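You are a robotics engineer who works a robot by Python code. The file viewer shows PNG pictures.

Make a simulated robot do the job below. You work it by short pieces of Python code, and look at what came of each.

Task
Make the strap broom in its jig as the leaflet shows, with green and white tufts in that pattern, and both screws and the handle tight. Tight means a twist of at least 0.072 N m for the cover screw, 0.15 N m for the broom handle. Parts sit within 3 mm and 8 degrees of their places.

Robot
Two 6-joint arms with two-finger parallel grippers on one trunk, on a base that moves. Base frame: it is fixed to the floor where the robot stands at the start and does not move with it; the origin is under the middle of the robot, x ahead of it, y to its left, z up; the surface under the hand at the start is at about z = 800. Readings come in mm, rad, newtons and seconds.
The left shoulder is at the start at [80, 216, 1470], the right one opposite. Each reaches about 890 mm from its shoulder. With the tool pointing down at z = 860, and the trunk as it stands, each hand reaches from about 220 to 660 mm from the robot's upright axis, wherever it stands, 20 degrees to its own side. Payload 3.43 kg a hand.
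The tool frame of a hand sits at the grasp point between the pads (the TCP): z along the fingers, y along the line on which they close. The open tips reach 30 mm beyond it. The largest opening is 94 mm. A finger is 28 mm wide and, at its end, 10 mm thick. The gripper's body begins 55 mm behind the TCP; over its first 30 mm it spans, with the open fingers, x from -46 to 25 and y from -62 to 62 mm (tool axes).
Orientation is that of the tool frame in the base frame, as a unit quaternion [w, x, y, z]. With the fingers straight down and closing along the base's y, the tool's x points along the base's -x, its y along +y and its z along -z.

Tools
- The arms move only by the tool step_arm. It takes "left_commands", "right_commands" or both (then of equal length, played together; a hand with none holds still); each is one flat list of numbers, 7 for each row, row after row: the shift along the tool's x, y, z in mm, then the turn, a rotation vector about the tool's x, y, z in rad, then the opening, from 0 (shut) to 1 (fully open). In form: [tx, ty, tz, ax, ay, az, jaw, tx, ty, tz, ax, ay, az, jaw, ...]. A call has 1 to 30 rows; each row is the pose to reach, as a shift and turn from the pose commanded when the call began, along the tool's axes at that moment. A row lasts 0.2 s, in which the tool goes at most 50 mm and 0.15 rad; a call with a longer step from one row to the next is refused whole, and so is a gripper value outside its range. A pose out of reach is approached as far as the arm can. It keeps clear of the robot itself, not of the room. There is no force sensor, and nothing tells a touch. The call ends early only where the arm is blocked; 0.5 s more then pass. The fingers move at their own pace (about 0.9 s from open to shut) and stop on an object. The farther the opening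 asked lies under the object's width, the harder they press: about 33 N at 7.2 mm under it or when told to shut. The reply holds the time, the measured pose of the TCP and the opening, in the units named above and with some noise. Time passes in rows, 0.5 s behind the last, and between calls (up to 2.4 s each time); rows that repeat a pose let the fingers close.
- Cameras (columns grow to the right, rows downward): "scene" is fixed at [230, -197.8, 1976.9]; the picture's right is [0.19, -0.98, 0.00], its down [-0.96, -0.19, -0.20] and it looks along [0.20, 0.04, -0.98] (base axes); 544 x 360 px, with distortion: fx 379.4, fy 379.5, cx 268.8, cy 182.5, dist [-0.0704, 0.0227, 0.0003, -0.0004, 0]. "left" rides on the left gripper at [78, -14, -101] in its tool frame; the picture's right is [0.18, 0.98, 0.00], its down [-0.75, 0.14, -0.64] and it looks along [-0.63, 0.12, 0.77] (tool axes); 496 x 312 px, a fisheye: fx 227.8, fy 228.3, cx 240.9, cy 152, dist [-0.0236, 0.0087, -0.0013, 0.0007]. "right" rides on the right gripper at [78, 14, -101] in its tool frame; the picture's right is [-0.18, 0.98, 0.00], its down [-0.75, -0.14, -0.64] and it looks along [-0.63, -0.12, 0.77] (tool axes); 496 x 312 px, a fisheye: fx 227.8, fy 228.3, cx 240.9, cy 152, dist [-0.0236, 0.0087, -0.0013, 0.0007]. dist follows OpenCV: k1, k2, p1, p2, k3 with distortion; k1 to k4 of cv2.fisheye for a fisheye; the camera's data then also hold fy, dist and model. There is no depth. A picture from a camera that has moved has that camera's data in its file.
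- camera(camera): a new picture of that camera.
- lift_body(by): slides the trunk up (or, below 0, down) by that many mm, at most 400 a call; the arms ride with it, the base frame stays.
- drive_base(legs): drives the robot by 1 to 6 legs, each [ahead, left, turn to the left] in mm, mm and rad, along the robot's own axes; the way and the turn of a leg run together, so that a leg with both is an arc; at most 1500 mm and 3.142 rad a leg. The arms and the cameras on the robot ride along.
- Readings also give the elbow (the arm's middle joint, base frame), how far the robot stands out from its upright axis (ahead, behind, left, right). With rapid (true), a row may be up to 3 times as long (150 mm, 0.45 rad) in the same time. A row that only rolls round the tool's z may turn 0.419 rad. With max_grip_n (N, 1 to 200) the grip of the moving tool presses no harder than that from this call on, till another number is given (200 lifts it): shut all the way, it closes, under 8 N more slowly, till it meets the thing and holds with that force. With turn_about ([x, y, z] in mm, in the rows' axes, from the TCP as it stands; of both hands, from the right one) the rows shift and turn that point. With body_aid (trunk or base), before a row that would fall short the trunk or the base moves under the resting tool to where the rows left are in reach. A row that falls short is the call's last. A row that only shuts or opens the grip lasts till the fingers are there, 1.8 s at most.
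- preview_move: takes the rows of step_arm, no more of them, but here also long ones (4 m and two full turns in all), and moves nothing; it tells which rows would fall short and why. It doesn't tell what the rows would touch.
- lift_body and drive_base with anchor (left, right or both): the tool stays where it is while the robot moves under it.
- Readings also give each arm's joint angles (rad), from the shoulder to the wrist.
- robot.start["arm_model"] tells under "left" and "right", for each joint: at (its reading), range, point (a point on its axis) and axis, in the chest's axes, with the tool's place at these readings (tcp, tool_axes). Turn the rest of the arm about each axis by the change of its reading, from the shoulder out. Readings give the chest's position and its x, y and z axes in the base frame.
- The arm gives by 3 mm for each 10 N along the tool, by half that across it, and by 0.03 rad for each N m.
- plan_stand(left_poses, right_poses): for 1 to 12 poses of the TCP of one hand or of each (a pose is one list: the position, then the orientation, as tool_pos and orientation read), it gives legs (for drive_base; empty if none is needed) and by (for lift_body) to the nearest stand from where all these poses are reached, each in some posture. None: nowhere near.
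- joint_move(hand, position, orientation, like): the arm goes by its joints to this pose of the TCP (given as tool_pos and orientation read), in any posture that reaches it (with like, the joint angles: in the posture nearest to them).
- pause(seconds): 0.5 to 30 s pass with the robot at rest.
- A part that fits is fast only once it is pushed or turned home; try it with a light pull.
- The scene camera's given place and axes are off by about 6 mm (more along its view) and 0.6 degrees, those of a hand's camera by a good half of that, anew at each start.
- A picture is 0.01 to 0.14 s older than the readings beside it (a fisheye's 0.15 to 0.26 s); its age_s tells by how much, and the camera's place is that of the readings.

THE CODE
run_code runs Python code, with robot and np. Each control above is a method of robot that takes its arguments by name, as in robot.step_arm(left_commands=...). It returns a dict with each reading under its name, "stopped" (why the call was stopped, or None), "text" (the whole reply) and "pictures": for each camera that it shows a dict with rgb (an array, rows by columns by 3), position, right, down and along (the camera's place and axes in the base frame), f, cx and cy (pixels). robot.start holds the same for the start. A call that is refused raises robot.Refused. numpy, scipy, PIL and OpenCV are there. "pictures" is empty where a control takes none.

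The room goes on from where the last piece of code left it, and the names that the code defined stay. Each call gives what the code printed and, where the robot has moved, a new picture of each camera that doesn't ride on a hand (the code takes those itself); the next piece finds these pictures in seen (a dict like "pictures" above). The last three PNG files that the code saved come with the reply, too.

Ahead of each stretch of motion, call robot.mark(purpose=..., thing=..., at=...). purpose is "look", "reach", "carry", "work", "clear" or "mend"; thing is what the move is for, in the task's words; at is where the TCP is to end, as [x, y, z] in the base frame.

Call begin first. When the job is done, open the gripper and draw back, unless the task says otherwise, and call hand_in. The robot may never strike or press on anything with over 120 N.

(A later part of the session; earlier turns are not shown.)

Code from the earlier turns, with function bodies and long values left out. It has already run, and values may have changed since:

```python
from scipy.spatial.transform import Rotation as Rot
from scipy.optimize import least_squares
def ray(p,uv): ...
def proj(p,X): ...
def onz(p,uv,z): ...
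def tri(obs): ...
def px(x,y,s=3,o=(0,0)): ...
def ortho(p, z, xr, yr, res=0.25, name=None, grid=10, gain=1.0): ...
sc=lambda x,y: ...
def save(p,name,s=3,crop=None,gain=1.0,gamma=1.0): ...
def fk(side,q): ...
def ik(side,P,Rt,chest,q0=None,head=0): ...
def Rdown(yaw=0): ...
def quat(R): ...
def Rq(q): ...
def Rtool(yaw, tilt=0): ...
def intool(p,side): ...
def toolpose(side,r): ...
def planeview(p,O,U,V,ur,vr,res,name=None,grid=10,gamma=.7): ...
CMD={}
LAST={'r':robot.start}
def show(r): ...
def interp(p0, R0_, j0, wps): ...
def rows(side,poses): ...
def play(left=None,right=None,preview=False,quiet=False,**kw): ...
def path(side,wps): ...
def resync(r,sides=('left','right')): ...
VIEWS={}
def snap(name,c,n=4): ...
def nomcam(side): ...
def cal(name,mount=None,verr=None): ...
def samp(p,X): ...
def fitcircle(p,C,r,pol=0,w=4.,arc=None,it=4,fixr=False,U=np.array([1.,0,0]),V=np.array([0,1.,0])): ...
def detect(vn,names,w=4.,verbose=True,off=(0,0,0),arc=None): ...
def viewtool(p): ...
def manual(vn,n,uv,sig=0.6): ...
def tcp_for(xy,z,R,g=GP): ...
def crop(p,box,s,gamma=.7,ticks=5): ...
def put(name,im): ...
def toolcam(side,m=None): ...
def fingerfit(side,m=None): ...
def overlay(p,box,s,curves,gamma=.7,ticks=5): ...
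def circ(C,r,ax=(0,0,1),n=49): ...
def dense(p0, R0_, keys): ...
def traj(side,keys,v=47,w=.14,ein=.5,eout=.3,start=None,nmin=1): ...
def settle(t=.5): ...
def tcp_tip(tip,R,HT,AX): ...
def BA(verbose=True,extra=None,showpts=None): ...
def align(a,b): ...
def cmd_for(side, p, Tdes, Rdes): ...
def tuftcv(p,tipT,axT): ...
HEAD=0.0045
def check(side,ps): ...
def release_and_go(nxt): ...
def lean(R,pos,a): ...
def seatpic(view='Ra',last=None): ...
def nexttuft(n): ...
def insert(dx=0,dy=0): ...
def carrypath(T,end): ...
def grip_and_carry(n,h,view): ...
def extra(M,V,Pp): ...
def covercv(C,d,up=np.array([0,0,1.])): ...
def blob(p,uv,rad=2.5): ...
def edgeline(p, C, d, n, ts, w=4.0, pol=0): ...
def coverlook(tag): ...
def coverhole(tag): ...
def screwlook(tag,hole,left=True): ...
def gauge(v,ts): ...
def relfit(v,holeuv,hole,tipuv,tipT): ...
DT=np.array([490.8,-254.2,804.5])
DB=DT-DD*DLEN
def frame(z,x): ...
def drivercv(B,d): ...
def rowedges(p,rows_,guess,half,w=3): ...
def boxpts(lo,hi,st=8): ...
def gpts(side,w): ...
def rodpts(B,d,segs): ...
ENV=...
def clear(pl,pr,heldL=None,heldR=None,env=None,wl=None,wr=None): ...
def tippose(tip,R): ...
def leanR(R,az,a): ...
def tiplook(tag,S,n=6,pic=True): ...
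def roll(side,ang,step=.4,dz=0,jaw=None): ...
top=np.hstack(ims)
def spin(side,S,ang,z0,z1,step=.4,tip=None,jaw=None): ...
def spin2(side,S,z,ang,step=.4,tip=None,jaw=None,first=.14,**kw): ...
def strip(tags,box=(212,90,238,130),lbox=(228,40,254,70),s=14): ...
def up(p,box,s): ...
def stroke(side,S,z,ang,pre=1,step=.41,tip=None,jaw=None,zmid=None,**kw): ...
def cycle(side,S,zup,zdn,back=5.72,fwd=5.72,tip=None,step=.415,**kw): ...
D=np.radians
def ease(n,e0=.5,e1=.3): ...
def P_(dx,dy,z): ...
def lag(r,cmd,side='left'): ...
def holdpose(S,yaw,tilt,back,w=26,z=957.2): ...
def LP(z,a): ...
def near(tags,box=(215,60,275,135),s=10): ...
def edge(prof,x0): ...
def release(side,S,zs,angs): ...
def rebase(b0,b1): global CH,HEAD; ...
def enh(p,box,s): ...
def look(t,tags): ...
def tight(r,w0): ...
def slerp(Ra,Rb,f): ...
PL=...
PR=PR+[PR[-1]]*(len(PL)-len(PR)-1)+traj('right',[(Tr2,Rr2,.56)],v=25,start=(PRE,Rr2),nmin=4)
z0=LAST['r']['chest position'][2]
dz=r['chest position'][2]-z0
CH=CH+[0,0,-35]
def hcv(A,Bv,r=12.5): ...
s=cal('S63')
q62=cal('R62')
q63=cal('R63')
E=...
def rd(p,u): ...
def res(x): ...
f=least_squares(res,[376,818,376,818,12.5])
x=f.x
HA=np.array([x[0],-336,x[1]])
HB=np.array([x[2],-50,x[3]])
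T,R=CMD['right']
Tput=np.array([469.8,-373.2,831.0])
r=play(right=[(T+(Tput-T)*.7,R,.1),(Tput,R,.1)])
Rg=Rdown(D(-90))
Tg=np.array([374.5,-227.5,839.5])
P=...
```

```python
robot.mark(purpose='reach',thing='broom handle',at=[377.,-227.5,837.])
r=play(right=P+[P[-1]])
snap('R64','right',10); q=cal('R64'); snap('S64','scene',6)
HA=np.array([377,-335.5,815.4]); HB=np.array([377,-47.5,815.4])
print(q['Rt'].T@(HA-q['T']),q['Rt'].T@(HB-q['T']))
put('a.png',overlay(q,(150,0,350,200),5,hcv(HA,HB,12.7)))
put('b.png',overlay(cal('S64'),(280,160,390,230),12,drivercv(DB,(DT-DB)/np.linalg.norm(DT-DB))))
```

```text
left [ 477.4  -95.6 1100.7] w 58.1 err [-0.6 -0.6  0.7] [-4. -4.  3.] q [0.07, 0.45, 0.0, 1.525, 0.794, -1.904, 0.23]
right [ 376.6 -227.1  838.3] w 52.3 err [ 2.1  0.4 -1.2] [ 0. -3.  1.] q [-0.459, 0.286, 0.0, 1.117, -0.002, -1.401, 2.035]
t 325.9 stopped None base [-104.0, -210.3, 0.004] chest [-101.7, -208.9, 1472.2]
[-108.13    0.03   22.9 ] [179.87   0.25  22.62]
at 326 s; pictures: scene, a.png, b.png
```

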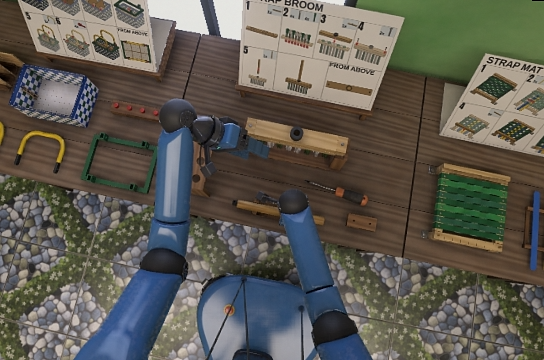

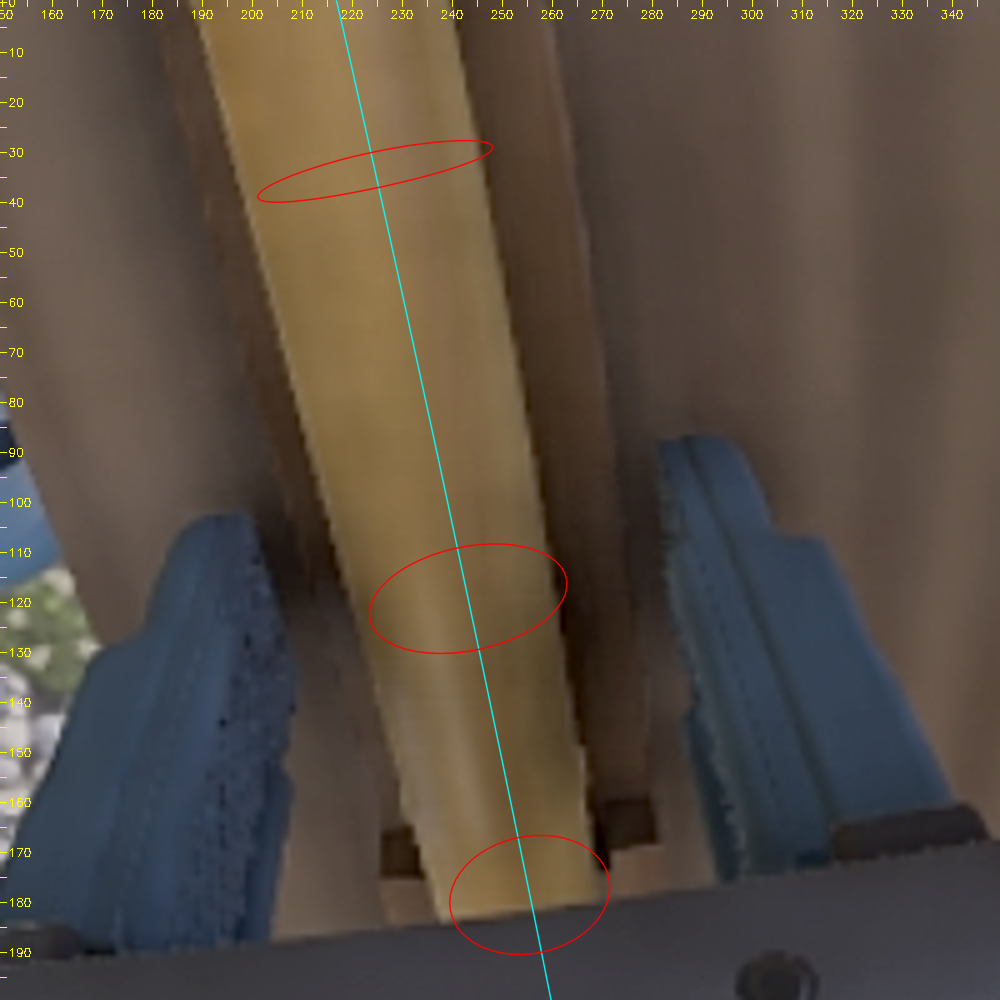

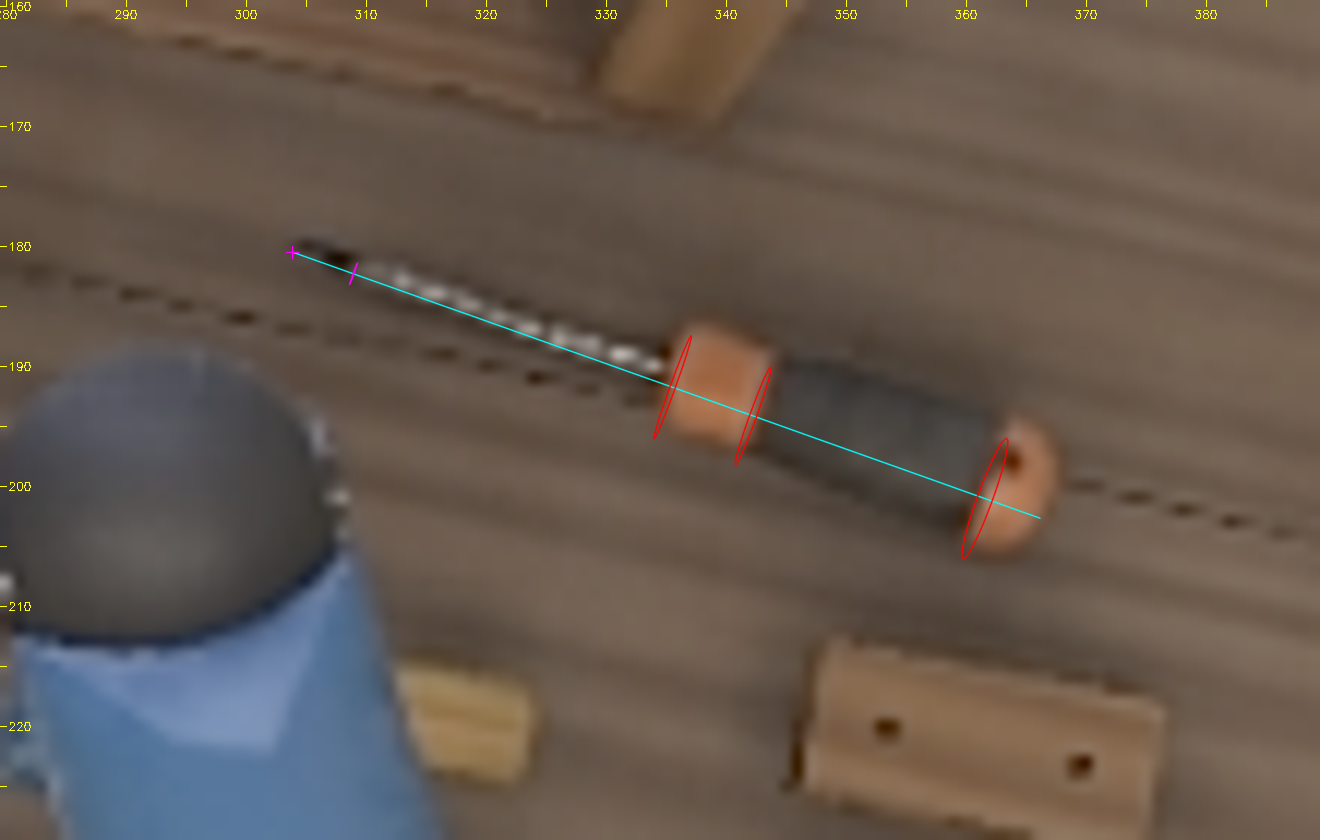

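```python
T,R=CMD['right']; Tg=T+[-1.0,0,-2]
r=play(right=[(Tg,R,.4),(Tg,R,.1),(Tg,R,.1)])
assert 22<r['right_width']<28
robot.mark(purpose='carry',thing='broom handle, over to the left hand',at=[450.,-300.,1030.])
z0=r['chest position'][2]
r=robot.lift_body(by=34); dz=r['chest position'][2]-z0; print(dz, r['trunk travel left (down, up)'])
for s_ in CMD: CMD[s_][0]=CMD[s_][0]+[0,0,34]
CH=CH+[0,0,34]; show(r)
snap('R65','right',10); q=cal('R65')
hA=np.array([-108,0,21.]); hB=np.array([180,0,21.])
put('a.png',overlay(q,(150,0,350,200),5,hcv(q['T']+q['Rt']@hA,q['T']+q['Rt']@hB,12.7)))
heldH=rodpts(hA,np.array([1.,0,0]),[(0,272,12.7),(272,288,8.5)])
ENV2=np.vstack([ENV,rodpts(DB,(DT-DB)/205,[(0,105,17),(105,204,3)]),boxpts((355,-290,796),(400,-110,818),8)])
TrH=np.array([450,-300,1030.]); RrH=Rtool(D(90),D(45))
top=TrH+RrH@hA; dh=RrH[:,0]; RlH=frame(dh,np.array([-1.,0,0])); TlH=top+42*dh; print(top,TlH,RlH)
PR=traj('right',[(np.array([385,-245,905.]),Rtool(D(-62),D(0)),.1,20),(np.array([405,-285,965.]),Rtool(D(15),D(10)),.1,40),(TrH,RrH,.1)],v=50,w=.27)
PREl=TlH-100*dh
PL=traj('left',[(PREl,RlH,.6)],nmin=6); PL=[(CMD['left'][0],CMD['left'][1],.62)]*(len(PR)-len(PL))+PL
check('right',PR); check('left',PL+[(TlH,RlH,.6)]); clear(PL+[(TlH,RlH,.6)],PR,heldR=heldH,env=ENV2,wr=25)
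```

```text
left [ 478.3  -95.7 1100.3] w 58.1 err [ 0.3 -0.7  0.3] [-4. -2.  2.] q [0.07, 0.45, 0.0, 1.525, 0.794, -1.904, 0.232]
right [ 376.5 -227.9  837.1] w 43.9 err [ 3.  -0.4 -0.4] [-1. -1.  1.] q [-0.459, 0.288, 0.0, 1.107, -0.002, -1.393, 2.035]
t 326.9 stopped None base [-104.0, -210.3, 0.004] chest [-100.6, -210.5, 1470.8]
Traceback (most recent call last):
  File "code152", line 3, in <module>
    assert 22<r['right_width']<28
           ^^^^^^^^^^^^^^^^^^^^^^
AssertionError
at 327 s; pictures: scene
```

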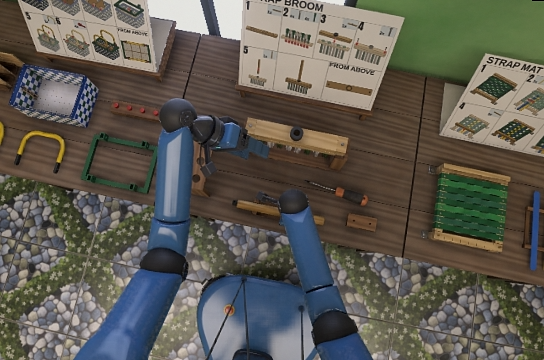

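```python
snap('R65','right',12); q=cal('R65')
put('a.png',np.hstack([crop(VIEWS['R64'],(170,60,320,200),6,gamma=.5),crop(q,(170,60,320,200),6,gamma=.5)]))
put('b.png',crop(q63,(30,0,130,100),10,gamma=.5))
for z in (800,803,806,809): print(z,onz(q63,np.array([[97.5,48],[91,48.5],[78,62],[70,0],[64,0]]),z).round(1).tolist())
```

```text
800 [[401.9, -290.0, 800.0], [396.7, -287.4, 800.0], [379.8, -289.4, 800.0], [399.4, -246.1, 800.0], [394.7, -242.4, 800.0]]
803 [[404.0, -290.3, 803.0], [399.0, -287.7, 803.0], [382.4, -289.6, 803.0], [401.6, -247.3, 803.0], [397.0, -243.7, 803.0]]
806 [[406.2, -290.6, 806.0], [401.2, -288.0, 806.0], [385.1, -289.9, 806.0], [403.9, -248.6, 806.0], [399.3, -245.0, 806.0]]
809 [[408.4, -290.8, 809.0], [403.5, -288.3, 809.0], [387.7, -290.2, 809.0], [406.1, -249.8, 809.0], [401.7, -246.3, 809.0]]
at 327 s; pictures: a.png, b.png
```

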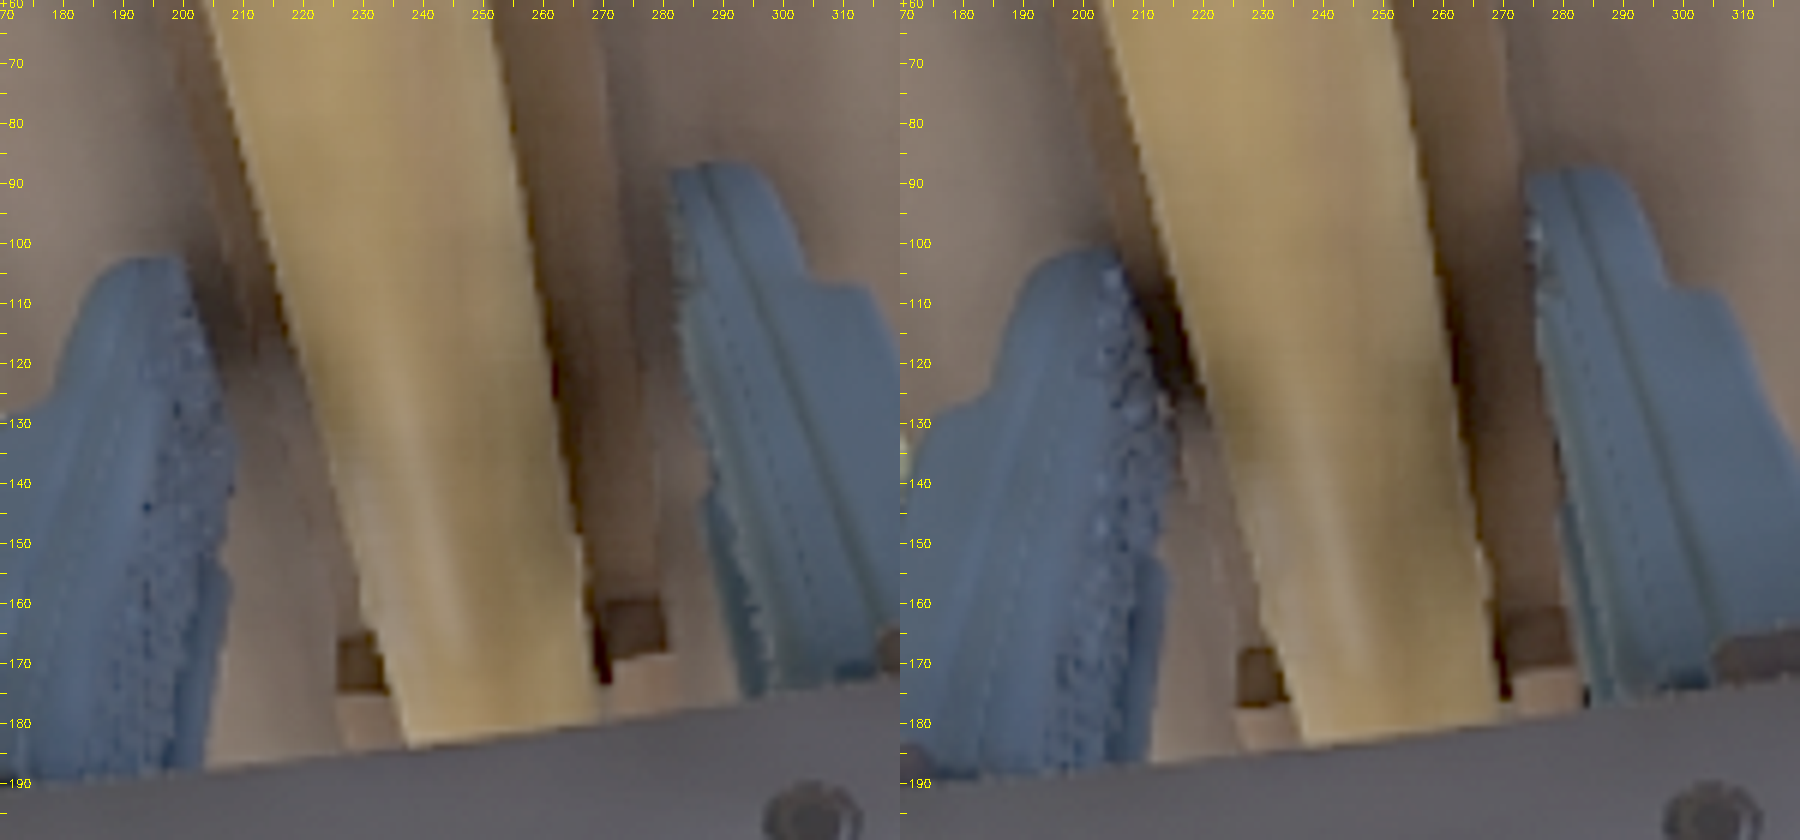

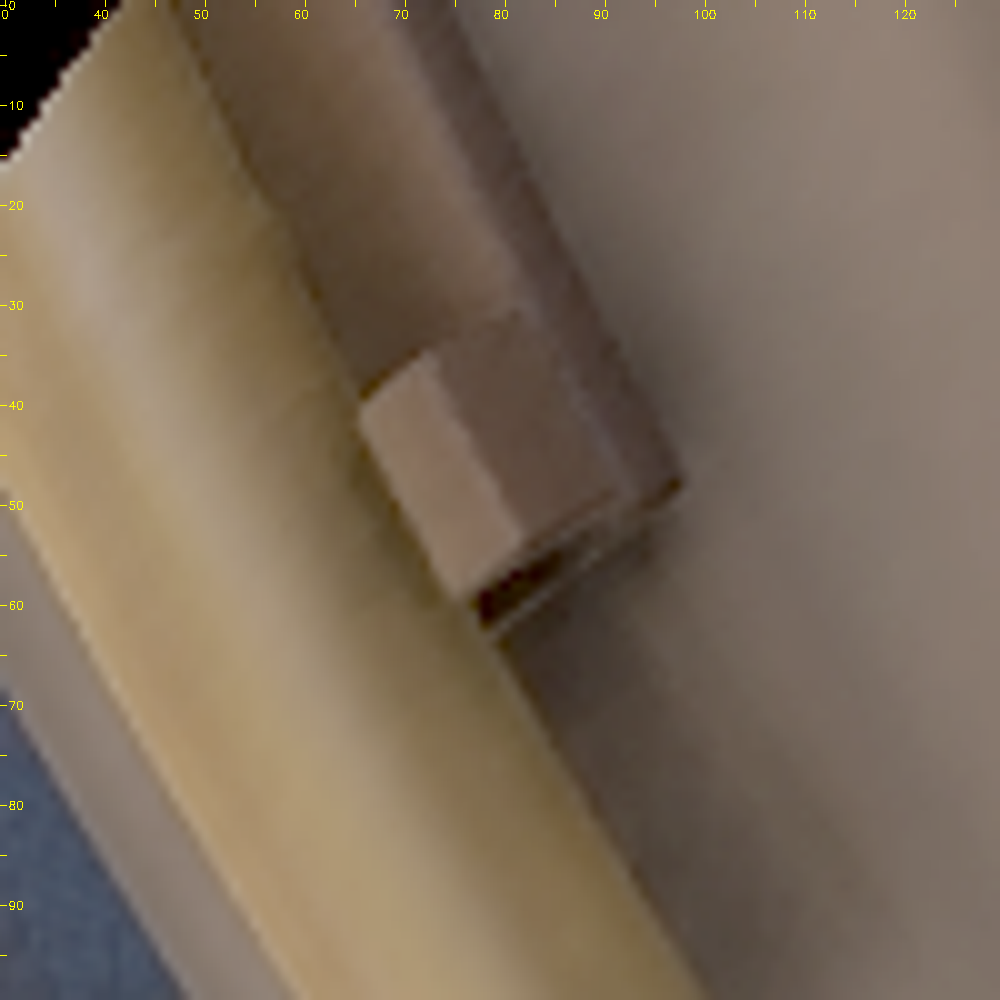

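```python
a=VIEWS['R65']['f32']; tq=toolcam('right',VIEWS['R65']) if False else None
def totool(q,u,z):
    v=q['Rt'].T@ray(q,u)[0]; C=q['Rt'].T@(q['position']-q['T']); return C+v*(z-C[2])/v[2]
for row in (5,25,45,65):
    Y=a[row,170:290]; ye=Y[:,0]+Y[:,1]-2*Y[:,2]; L=Y.mean(1)
    print(row,' '.join('%d'%v for v in L[::1]))
put('a.png',crop(q,(165,0,295,110),11,gamma=.45))
```

```text
5 44 43 43 40 38 37 36 34 32 31 32 33 34 33 33 35 35 34 29 77 77 72 72 72 73 75 76 78 80 81 83 83 84 84 84 85 85 85 85 86 87 88 89 90 90 89 89 89 90 89 90 89 89 87 86 85 82 80 80 77 74 72 70 68 71 74 75 76 76 76 72 43 25 28 29 31 34 34 35 36 38 39 41 41 42 44 45 46 48 51 53 39 38 40 39 39 39 41 42 43 44 44 44 44 45 45 45 45 46 46 45 45 45 45 45 47 46 47 47 49
25 48 47 46 44 43 42 41 39 37 36 34 34 33 31 30 31 33 34 36 35 34 34 31 36 58 78 70 70 70 72 73 76 77 78 79 80 81 81 80 81 81 82 83 84 85 85 87 87 87 87 87 87 86 87 86 85 84 83 82 82 80 78 76 74 73 71 71 71 74 75 77 79 79 79 73 47 24 28 29 33 34 36 36 38 38 40 40 40 41 42 40 40 45 49 37 30 30 31 32 33 35 37 39 39 40 42 42 42 42 42 43 43 43 43 43 43 45 45 45 45
45 55 54 52 50 48 47 46 44 43 42 41 40 39 37 36 35 34 33 33 33 35 35 33 32 32 33 33 32 38 53 79 71 70 71 74 75 75 76 77 78 78 78 78 79 79 80 82 84 84 86 86 87 88 88 88 87 88 86 86 84 83 80 80 78 76 75 73 72 71 71 71 72 74 75 75 74 73 72 54 34 27 30 29 30 31 32 33 33 34 35 34 35 37 38 36 39 46 39 29 32 34 34 34 35 36 36 38 40 40 39 39 40 40 40 39 40 41 40 40 42
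65 60 60 60 59 58 58 57 55 53 52 50 49 46 45 44 43 42 40 39 37 36 35 35 33 31 31 33 33 32 32 32 33 32 30 46 75 71 70 71 72 74 77 78 78 79 79 79 78 80 80 80 81 81 81 82 81 82 80 80 78 77 77 75 75 74 73 72 73 72 71 70 68 68 69 69 69 71 70 69 68 66 66 38 27 25 25 25 27 28 28 29 29 30 31 33 34 34 34 37 38 35 28 29 30 30 30 32 34 35 36 37 38 38 38 38 38 38 37 38 38
at 327 s; pictures: a.png
```

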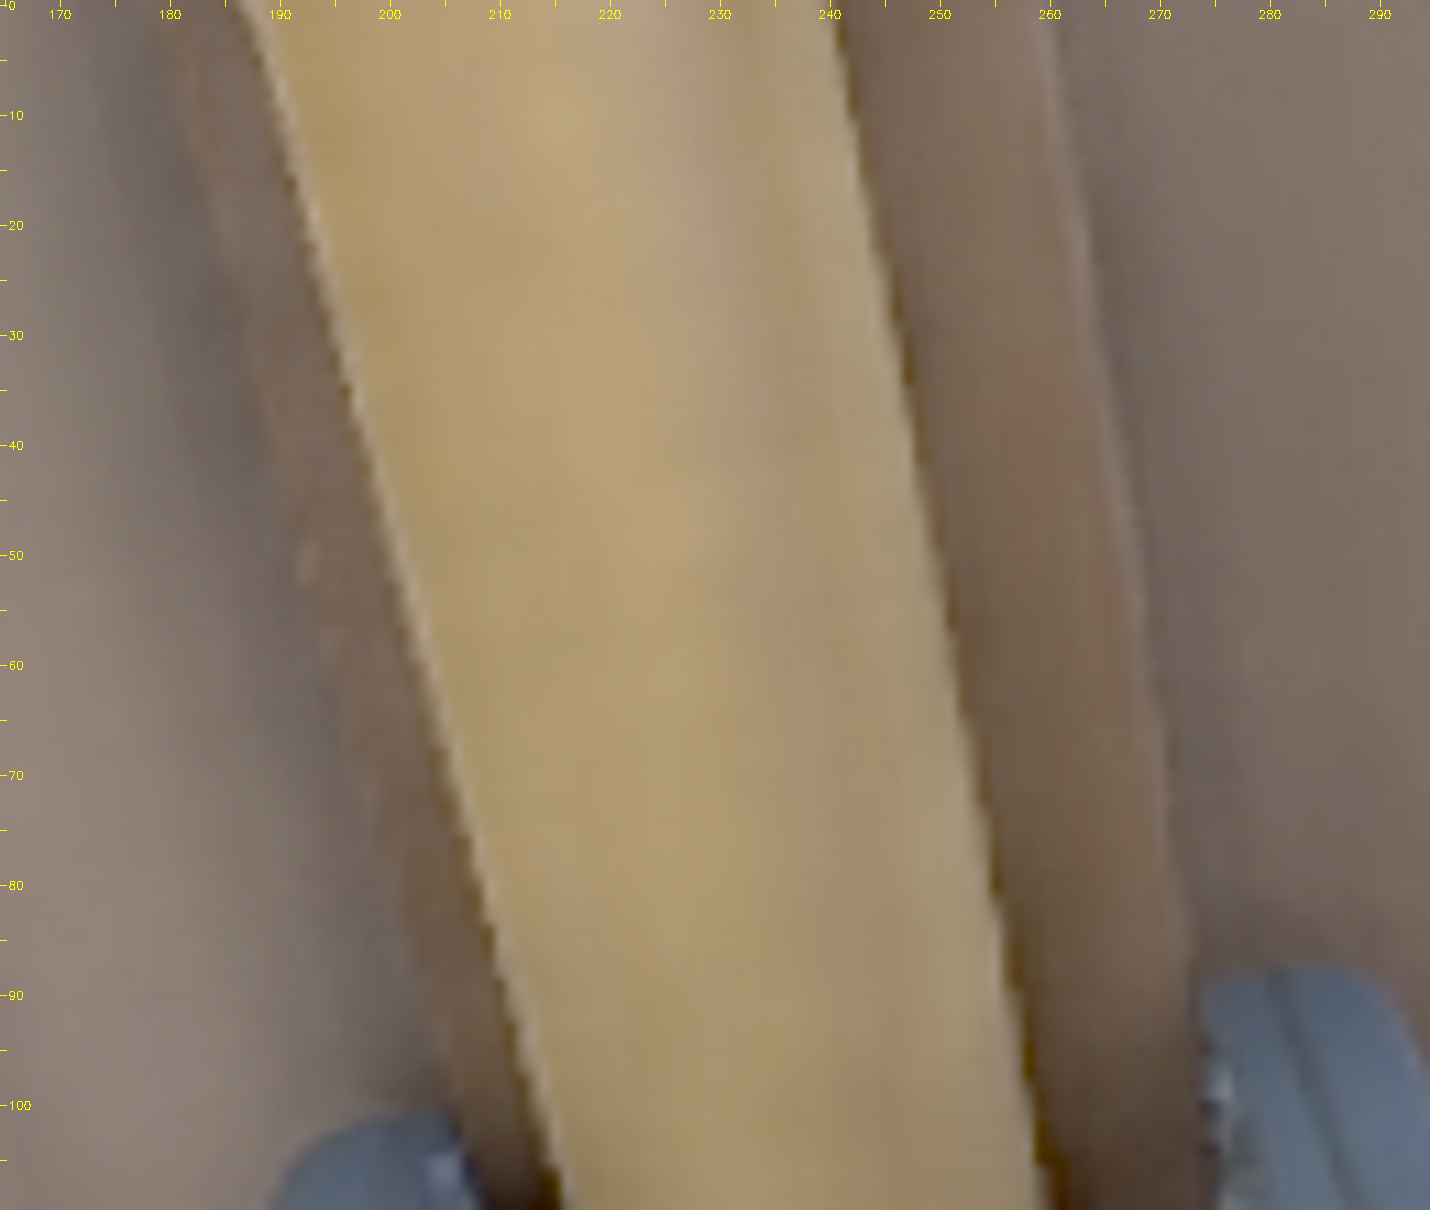

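```python
HL=[(188.5,5),(193.9,25),(199.2,45),(204.7,65),(215.5,105)]; HR=[(240.9,5),(244.9,25),(248.5,45),(251.9,65),(258.7,105)]
PLe=[(180.3,5),(184.8,25),(190.5,45),(195.5,65),(205.5,98)]; PRe=[(260.6,5),(263.6,25),(267.3,45),(270.4,65),(273,88)]
for z in (26,30,34):
    print('plate z',z,[round(totool(q,a_,z)[1],1) for a_ in PLe],[round(totool(q,a_,z)[1],1) for a_ in PRe])
def fitrod(q,pts,r,x0=(0,20,0,20)):
    C=q['Rt'].T@(q['position']-q['T']); V=ray(q,pts)@q['Rt']
    def f(x):
        A=np.array([-100,x[0],x[1]]); B_=np.array([100,x[2],x[3]]); d=(B_-A)/np.linalg.norm(B_-A); n=np.cross(V,d); n/=np.linalg.norm(n,axis=1)[:,None]
        return np.r_[abs(n@(A-C))-r,.05*(x[1]-x[3])]
    s_=least_squares(f,x0); return s_.x,s_.fun
for r_ in (12,12.5,12.7): print(r_,fitrod(q,HL+HR,r_))
```

```text
plate z 26 [np.float64(-19.8), np.float64(-20.3), np.float64(-20.2), np.float64(-20.6), np.float64(-20.3)] [np.float64(21.7), np.float64(21.5), np.float64(21.7), np.float64(21.8), np.float64(21.5)]
plate z 30 [np.float64(-20.9), np.float64(-21.3), np.float64(-21.2), np.float64(-21.6), np.float64(-21.4)] [np.float64(22.0), np.float64(21.7), np.float64(22.0), np.float64(22.1), np.float64(21.8)]
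plate z 34 [np.float64(-21.9), np.float64(-22.4), np.float64(-22.3), np.float64(-22.7), np.float64(-22.4)] [np.float64(22.3), np.float64(22.0), np.float64(22.3), np.float64(22.4), np.float64(22.1)]
12 (array([-0.91, 15.54, -0.28, 13.63]), array([ 0.11,  0.01, -0.01, -0.08, -0.03,  0.04,  0.08,  0.01, -0.08, -0.05,  0.1 ]))
12.5 (array([-1.46, 20.38, -0.82, 18.36]), array([ 0.11,  0.01, -0.01, -0.09, -0.03,  0.04,  0.09,  0.02, -0.08, -0.05,  0.1 ]))
12.7 (array([-1.69, 22.32, -1.04, 20.25]), array([ 0.11,  0.01, -0.01, -0.09, -0.03,  0.04,  0.09,  0.02, -0.09, -0.05,  0.1 ]))
at 327 s; pictures: none, as the robot has not moved
```

```python
T,R=CMD['right']; Tg=T+[-.6,0,3.6]
robot.mark(purpose='mend',thing='broom handle, grip above the cradle plate',at=[376.,-227.5,840.5])
r=play(right=[(T,R,.53),(Tg,R,.53),(Tg,R,.53),(Tg,R,.1)])
snap('R66','right',10); q=cal('R66'); put('a.png',crop(q,(170,0,320,200),5,gamma=.5))
```

```text
left [ 478.   -95.8 1100.4] w 58.1 err [ 0.  -0.8  0.4] [-4. -2.  2.] q [0.07, 0.45, 0.0, 1.525, 0.794, -1.904, 0.23]
right [ 376.9 -227.6  841.2] w 23.6 err [ 4.  -0.1  0.1] [-1. -1. -0.] q [-0.459, 0.281, 0.0, 1.131, -0.002, -1.41, 2.037]
t 328.8 stopped None base [-104.0, -210.3, 0.004] chest [-101.0, -210.6, 1470.8]
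at 329 s; pictures: scene, a.png
```

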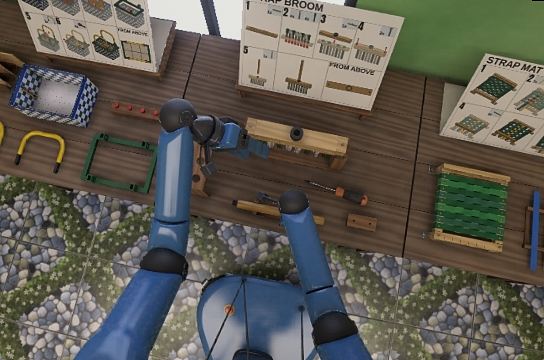

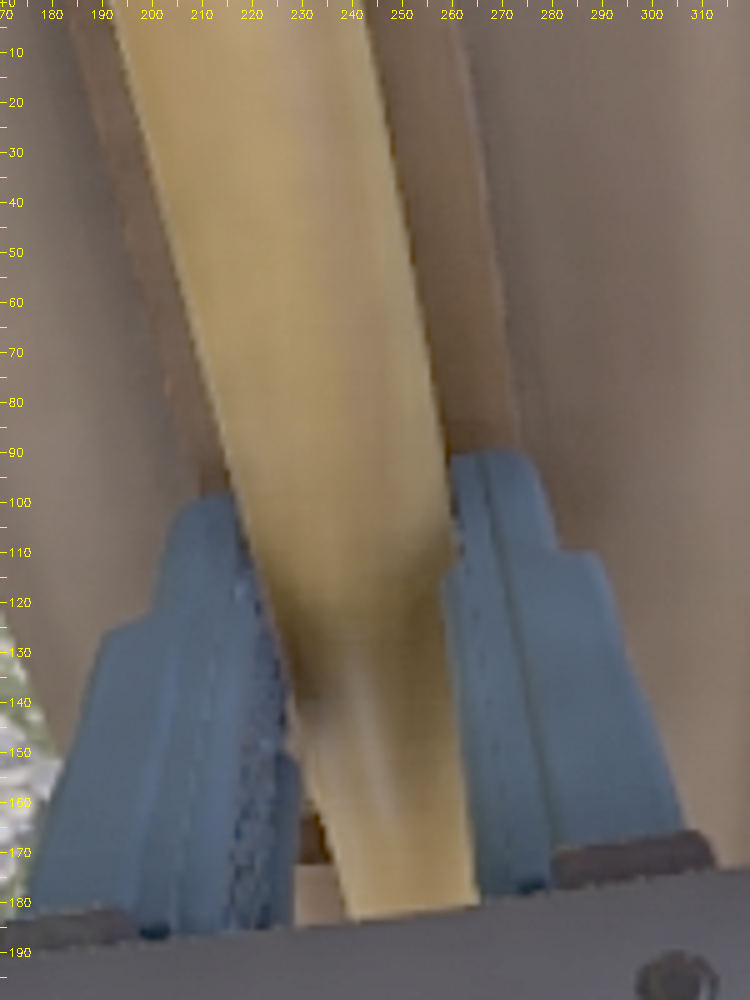

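```python
robot.mark(purpose='carry',thing='broom handle, over to the left hand',at=[450.,-300.,1030.])
z0=LAST['r']['chest position'][2]
r=robot.lift_body(by=34); dz=r['chest position'][2]-z0; print(dz, r['trunk travel left (down, up)'])
for s_ in CMD: CMD[s_][0]=CMD[s_][0]+[0,0,34]
CH=CH+[0,0,34]; show(r)
snap('R67','right',10); q=cal('R67')
def edges(p,rows_,c0,c1):
    out=[]
    for row in rows_:
        Y=p['f32'][row,c0:c1]; L=Y[:,0]+Y[:,1]-Y[:,2]; g=np.diff(L)
        for k in (np.argmax(g),np.argmin(g)):
            w=np.abs(g[k-1:k+2]); out.append((c0+.5+(w*np.arange(k-1,k+2)).sum()/w.sum(),row))
    return out
pts=edges(q,(3,20,40,60,80),180,264); print(np.round(pts,1).tolist()); x,f_=fitrod(q,pts,12.); print(x,f_)
put('a.png',crop(q,(170,0,320,200),5,gamma=.5))
```

```text
31.40000000000009 [-835.0, 5.0]
left [ 476.7  -95.5 1134.6] w 58.1 err [-1.3 -0.5  0.6] [-4. -2.  2.] q [0.07, 0.454, 0.0, 1.534, 0.796, -1.911, 0.239]
right [ 376.5 -226.8  873.4] w 23.5 err [ 3.6  0.7 -1.7] [-1. -1.  1.] q [-0.459, 0.276, 0.0, 1.147, -0.002, -1.424, 2.035]
t 329.9 stopped None base [-104.1, -210.3, 0.004] chest [-99.4, -211.1, 1502.2]
[[192.1, 3.0], [242.3, 3.0], [196.0, 20.0], [245.5, 20.0], [201.0, 40.0], [249.0, 40.0], [206.7, 60.0], [252.7, 60.0], [212.1, 80.0], [256.4, 80.0]]
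[ 0.33 18.98  0.4  18.18] [-0.12  0.11  0.1   0.03  0.19 -0.13 -0.07 -0.08 -0.11  0.06  0.04]
at 330 s; pictures: scene, a.png
```

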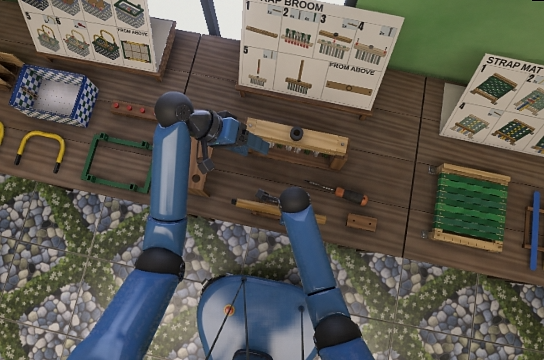

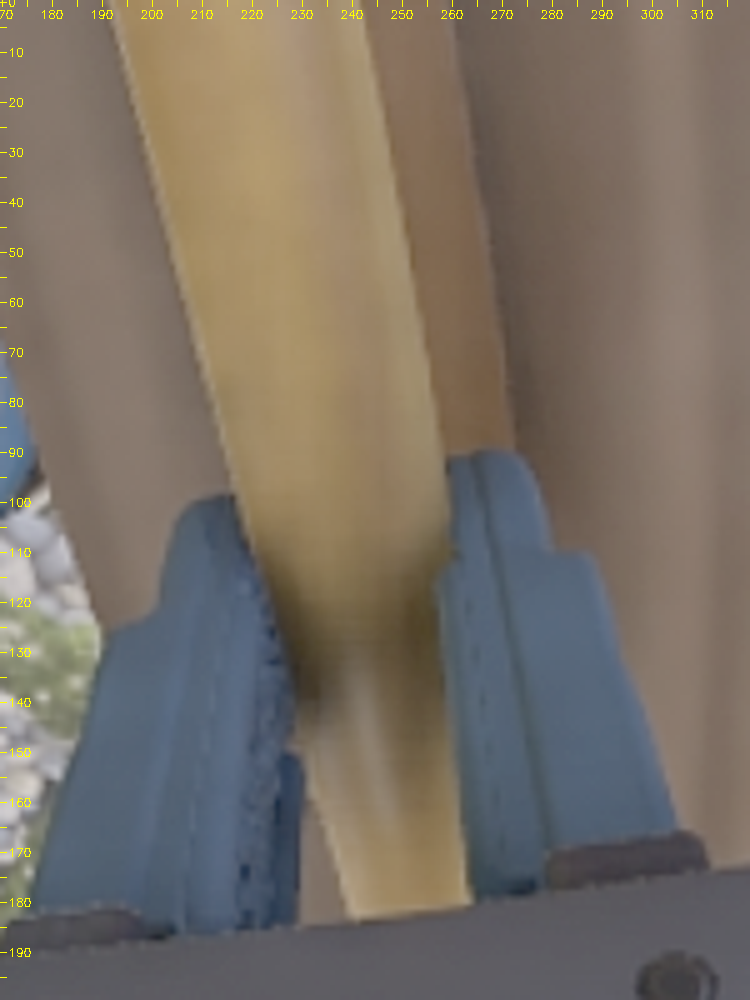

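```python
hA=np.array([-108.5,.35,18.8]); hB=np.array([179.,.35,18.3]); CH=np.array([-101,-210.5,1502.5])
heldH=rodpts(hA,np.array([1.,0,0]),[(0,272,12.2),(272,288,8.5)])
ENV2=np.vstack([ENV,rodpts(DB+[3,-2,0],(DT-DB)/205,[(0,105,17),(105,204,3)]),boxpts((355,-290,796),(400,-110,821),8)])
TrH=np.array([450,-300,1030.]); RrH=Rtool(D(90),D(45))
top=TrH+RrH@hA; dh=RrH[:,0]; RlH=frame(dh,np.array([-1.,0,0])); TlH=top+42*dh; print(top,TlH,RlH)
PR=traj('right',[(np.array([385,-250,910.]),Rtool(D(-62),D(0)),.1,20),(np.array([405,-290,965.]),Rtool(D(15),D(10)),.1,40),(TrH,RrH,.1)],v=50,w=.25)
PREl=TlH-100*dh
PL=traj('left',[(PREl,RlH,.6)],nmin=6); PL=[(CMD['left'][0],CMD['left'][1],.62)]*(len(PR)-len(PL))+PL
check('right',PR); check('left',PL+[(TlH,RlH,.6)]); clear(PL+[(TlH,RlH,.6)],PR,heldR=heldH,env=ENV2,wr=25)
for z in (1235,1225,1210):
    print(z,ik('left',[584.3,-200.6,z],Rdown(2.5),CH,[-.3,.9,0,1.,0,-1.9,2.8],HEAD))
```

```text
[ 449.65 -209.99 1093.43] [ 449.65 -239.68 1063.73] [[-1.    0.   -0.  ]
 [ 0.    0.71 -0.71]
 [ 0.   -0.71 -0.71]]
rows 15 margins [1.42 1.28 0.92 2.07 0.32 1.1 ] err 0.0 q end [ 0.04  0.33  0.    1.37  0.79 -1.69 -1.51]
rows 16 margins [1.66 1.52 0.94 2.04 0.1  2.65] err 0.0 q end [-0.21  0.36  0.    1.42  0.76 -1.58  0.3 ]
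hands / left-env / right-env / table
 [[ 66  73  85  97 105 107 110 111 121 125 108  77  53  37  32  13]
 [146 146 146 146 146 146 146 146 146 148 151 151 150 150 151 111]
 [ 32  48  60  67  53  47  45  41  46  58  75  74  71  63  60  60]
 [ 57  73  84  90  95  99 103 105 104 102  97  93  90  90  91  91]]
1235 (array([-0.33,  1.05,  0.  ,  0.91,  0.  , -1.96,  2.83]), np.float64(1.701723271505362e-11), array([1.54, 1.12, 0.88, 2.86, 0.05, 0.17]))
1225 (array([-0.33,  1.04,  0.  ,  0.9 ,  0.  , -1.94,  2.83]), np.float64(2.438912068873467e-12), array([1.54, 1.13, 0.87, 2.86, 0.07, 0.17]))
1210 (array([-0.33,  1.02,  0.  ,  0.89,  0.  , -1.91,  2.83]), np.float64(3.2104750828087706e-12), array([1.54, 1.14, 0.85, 2.86, 0.1 , 0.17]))
at 330 s; pictures: none, as the robot has not moved
```

```python
r=play(left=PL+[PL[-1]],right=PR+[PR[-1]],rapid=True)
snap('R68','right',10); snap('L68','left',10); q=cal('R68'); l=cal('L68')
A_=q['T']+q['Rt']@hA; B_=q['T']+q['Rt']@hB
print('top, tip in left tool',l['Rt'].T@(A_-l['T']),l['Rt'].T@(B_-l['T']))
put('a.png',np.hstack([overlay(l,(190,10,300,150),7,hcv(A_,B_,12)),crop(l,(190,10,300,150),7)]))
put('b.png',overlay(q,(170,0,320,200),4,hcv(A_,B_,12)))
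```

```text
left [ 447.1 -170.7 1134.8] w 56.0 err [-2.55 -1.73  0.36] [ 1. -1.  3.] q [-0.07, 0.374, 0.0, 1.639, 0.819, -1.829, 0.363]
right [ 454.1 -299.8 1028.8] w 23.5 err [ 4.1  0.2 -1.2] [-3. -3. -3.] q [0.044, 0.333, 0.0, 1.367, 0.787, -1.686, -1.506]
t 333.6 stopped None base [-104.0, -210.3, 0.004] chest [-100.5, -209.7, 1501.4]
top, tip in left tool [-6.53  2.68 57.68] [ -5.65   1.01 345.18]
at 334 s; pictures: scene, a.png, b.png
```

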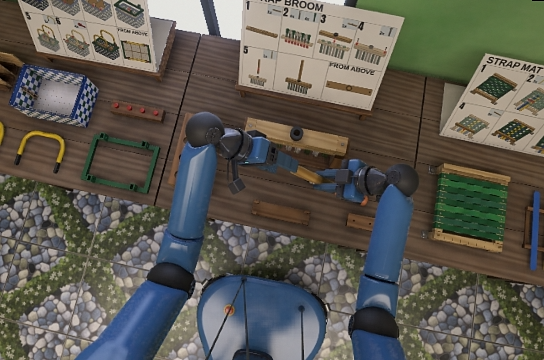

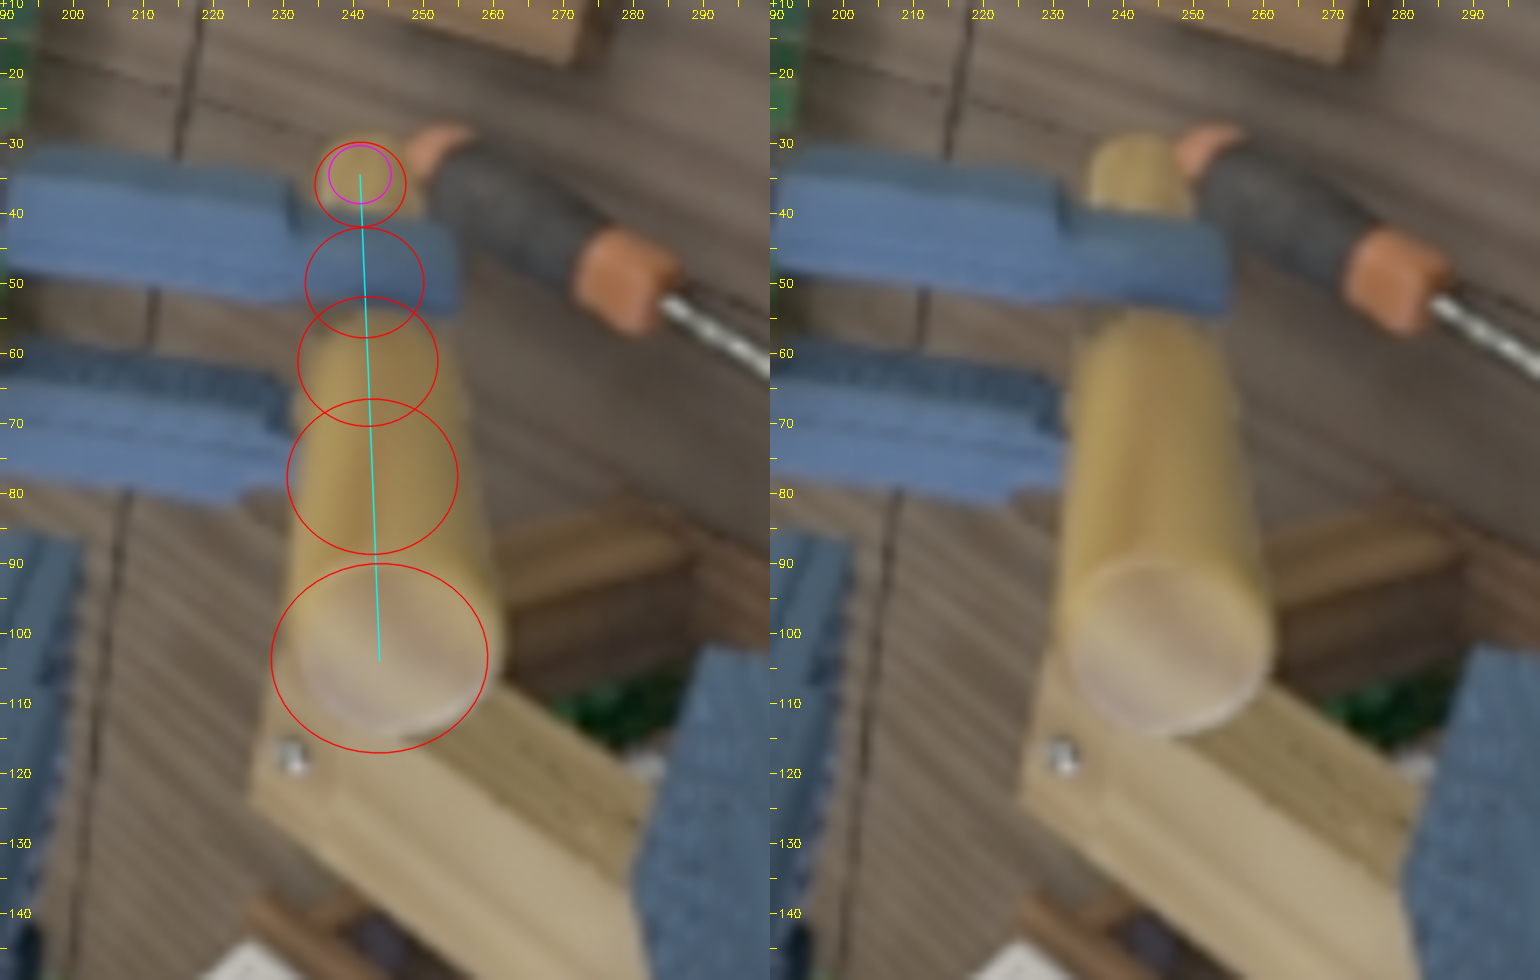

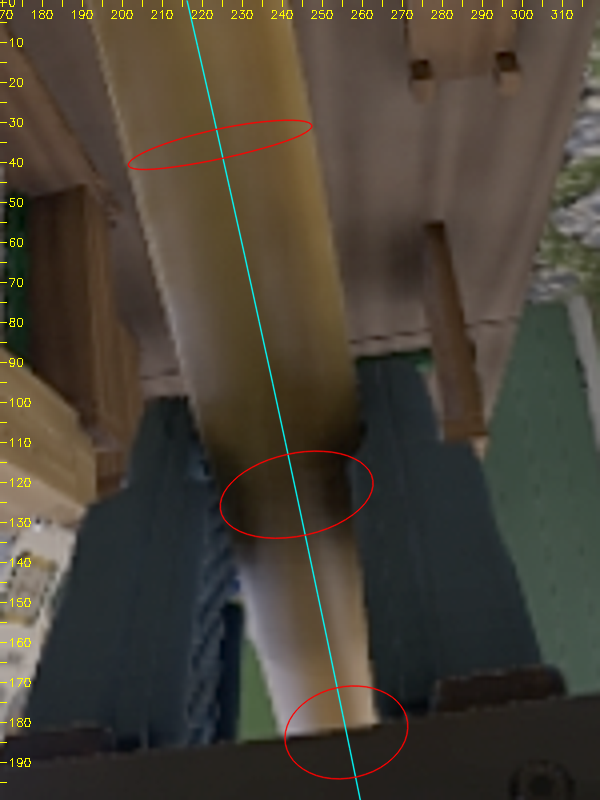

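```python
T,R=CMD['left']; Rn=R@Rot.from_rotvec([.004,.002,0]).as_matrix(); Tn=T+R@np.array([-4.2,4.0,100.])
P=traj('left',[(T+R@np.array([-4.2,4.2,22.]),Rn,.6,10),(Tn,Rn,.6)],v=35)
robot.mark(purpose='reach',thing='broom handle, top end',at=[float(v) for v in Tn])
r=play(left=P+[(Tn,Rn,.1),(Tn,Rn,.1)])
snap('L69','left',10); l=cal('L69')
A_=l['T']+l['Rt']@np.array([0,0,-41.5]); B_=l['T']+l['Rt']@np.array([0,0,246.])
put('a.png',np.hstack([overlay(l,(190,10,300,210),6,hcv(A_,B_,12)),crop(l,(190,10,300,210),6)]))
```

```text
left [ 454.2 -236.7 1060.3] w 24.4 err [ 0.35  0.16 -0.6 ] [ 1. -3.  2.] q [-0.208, 0.374, 0.0, 1.4, 0.768, -1.569, 0.286]
right [ 454.2 -298.6 1027.6] w 23.5 err [ 4.2  1.4 -2.4] [-5. -2. -4.] q [0.042, 0.333, 0.0, 1.367, 0.787, -1.682, -1.506]
t 336.0 stopped None base [-104.0, -210.3, 0.004] chest [-100.5, -209.6, 1501.4]
at 336 s; pictures: scene, a.png
```

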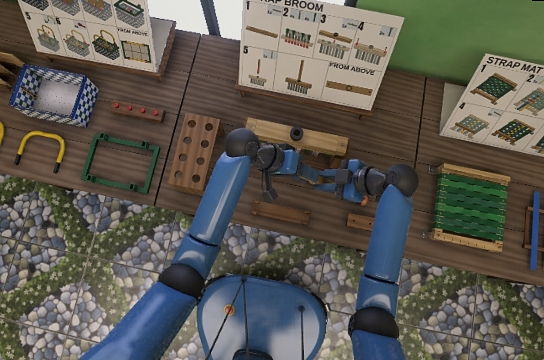

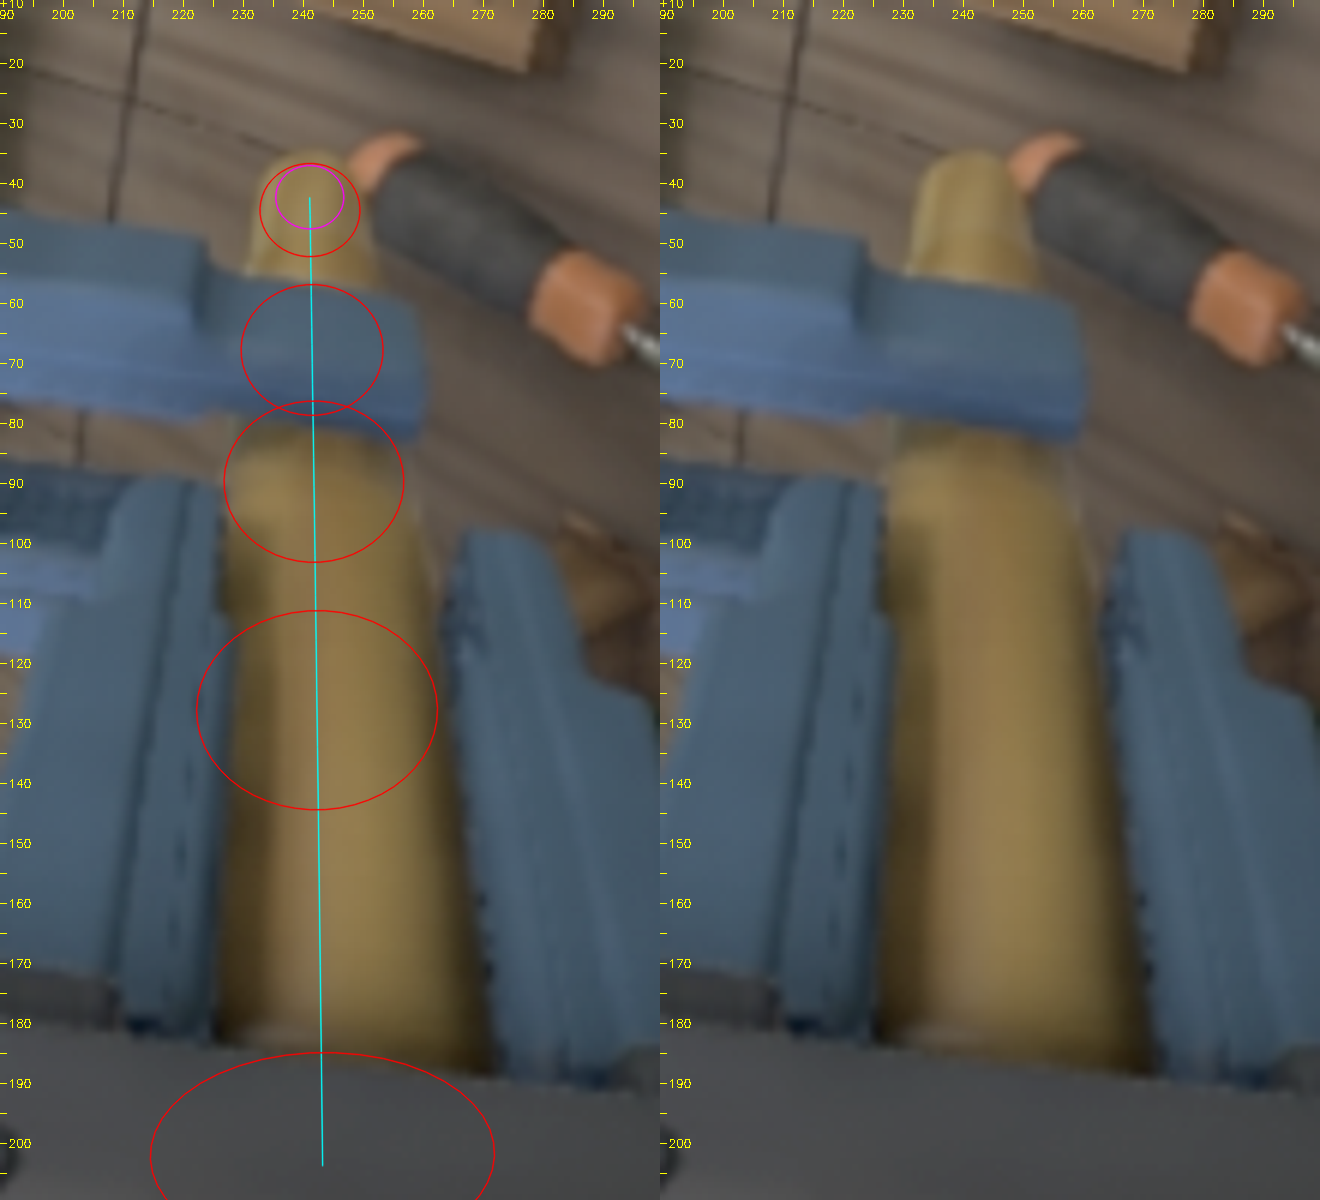

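```python
HT=np.array([3.0,.3,246.]); heldL=rodpts(np.array([1,0,-41.5]),np.array([.007,.001,1]),[(0,272,12.2),(272,287,8.5)])
SK=np.array([584.,-201,977.4]); T0,R0=CMD['left']; YAW=2.52
def lpose(tip,lean,az,yaw):
    ax=np.array([np.sin(az),-np.cos(az),0]); R=Rot.from_rotvec(ax*lean).as_matrix()@Rdown(yaw); return np.array(tip,float)-R@HT,R
print(lpose([0,0,0],D(45),D(-90),0)[1])
keys=[(*lpose([480,-358,945],D(42),D(-86),.35),.1,25),(*lpose([545,-272,996],D(19),D(-65),1.5),.1,30),(*lpose(SK+[0,-4,15],D(1),D(-60),YAW-.05),.1,6),(*lpose(SK+[0,0,8],0,0,YAW),.1)]
PL=traj('left',keys,v=40,w=.24); check('left',PL)
Tr,Rr=CMD['right']; Rv3=Rtool(D(62),D(45)); Tv3=SK-Rv3@np.array([-16,-10,82.]); print(Tv3)
back=Tr-55*Rr[:,2]
PR1=traj('right',[(back,Rr,.66)],v=30)
PR2=traj('right',[(np.array([480,-335,1065.]),slerp(Rr,Rv3,.4),.66,20),(Tv3,Rv3,.66)],start=(back,Rr),nmin=len(PL)-len(PR1)-2)
PR=PR1+[PR1[-1]]*3+PR2; PL=[(T0,R0,.1)]+PL
check('right',PR); clear(PL,PR,heldL=heldL,env=ENV2,wl=24)
```

```text
[[-1.    0.    0.  ]
 [-0.    0.71 -0.71]
 [-0.   -0.71 -0.71]]
rows 13 margins [ 1.54  1.13  0.9   2.1  -0.02  0.16] err 0.0 q end [-0.33  1.03  0.    0.93  0.   -1.97  2.85]
[ 542.64 -257.49 1024.07]
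rows 14 margins [1.74 1.48 1.1  2.05 0.18 1.5 ] err 0.0 q end [-0.08  0.41  0.    1.23  0.68 -1.23 -1.1 ]
hands / left-env / right-env / table
 [[ 17  20  24  24  23  31  43  52  60  62  53  43  35  33]
 [ 57  70  65  53  39  28  28  33  36  24  16  16  17  11]
 [ 83  93 101 104 104 104 104  99  89  76  60  47  38  35]
 [ 88 102 130 151 162 172 182 191 196 198 197 198 199 193]]
at 336 s; pictures: none, as the robot has not moved
```

```python
def perrow(side,ps):
    q=np.array(LAST['r'][side+'_joint angles']); o=[]
    for p,R,j in ps: q,e,m=ik(side,p,R,CH,q,HEAD); o.append(m.min())
    print(np.round(o,2))
perrow('left',PL)
keys=[(*lpose([492,-358,945],D(42),D(-80),.35),.1,25),(*lpose([562,-272,996],D(20),D(-55),1.5),.1,30),(*lpose(SK+[1,-4,14],D(1.5),D(-35),YAW-.05),.1,6),(*lpose(SK+[0,0,8],0,0,YAW),.1)]
PL=[(T0,R0,.1)]+traj('left',keys,v=40,w=.24); perrow('left',PL); clear(PL,PR,heldL=heldL,env=ENV2,wl=24)
```

```text
[ 0.43  0.39  0.31  0.25  0.21  0.16  0.09  0.03 -0.01 -0.02 -0.02 -0.01  0.02  0.04]
[ 0.43  0.41  0.34  0.3   0.26  0.2   0.13  0.06  0.02  0.   -0.    0.    0.02  0.04]
hands / left-env / right-env / table
 [[ 17  20  22  23  27  37  51  60  66  67  57  45  35  33]
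 [ 57  70  58  43  26  18  24  31  35  22  15  15  16  11]
 [ 83  93 101 104 104 104 104  99  89  76  60  47  38  35]
 [ 88 102 131 152 163 173 183 192 196 197 197 197 198 193]]
at 336 s; pictures: none, as the robot has not moved
```

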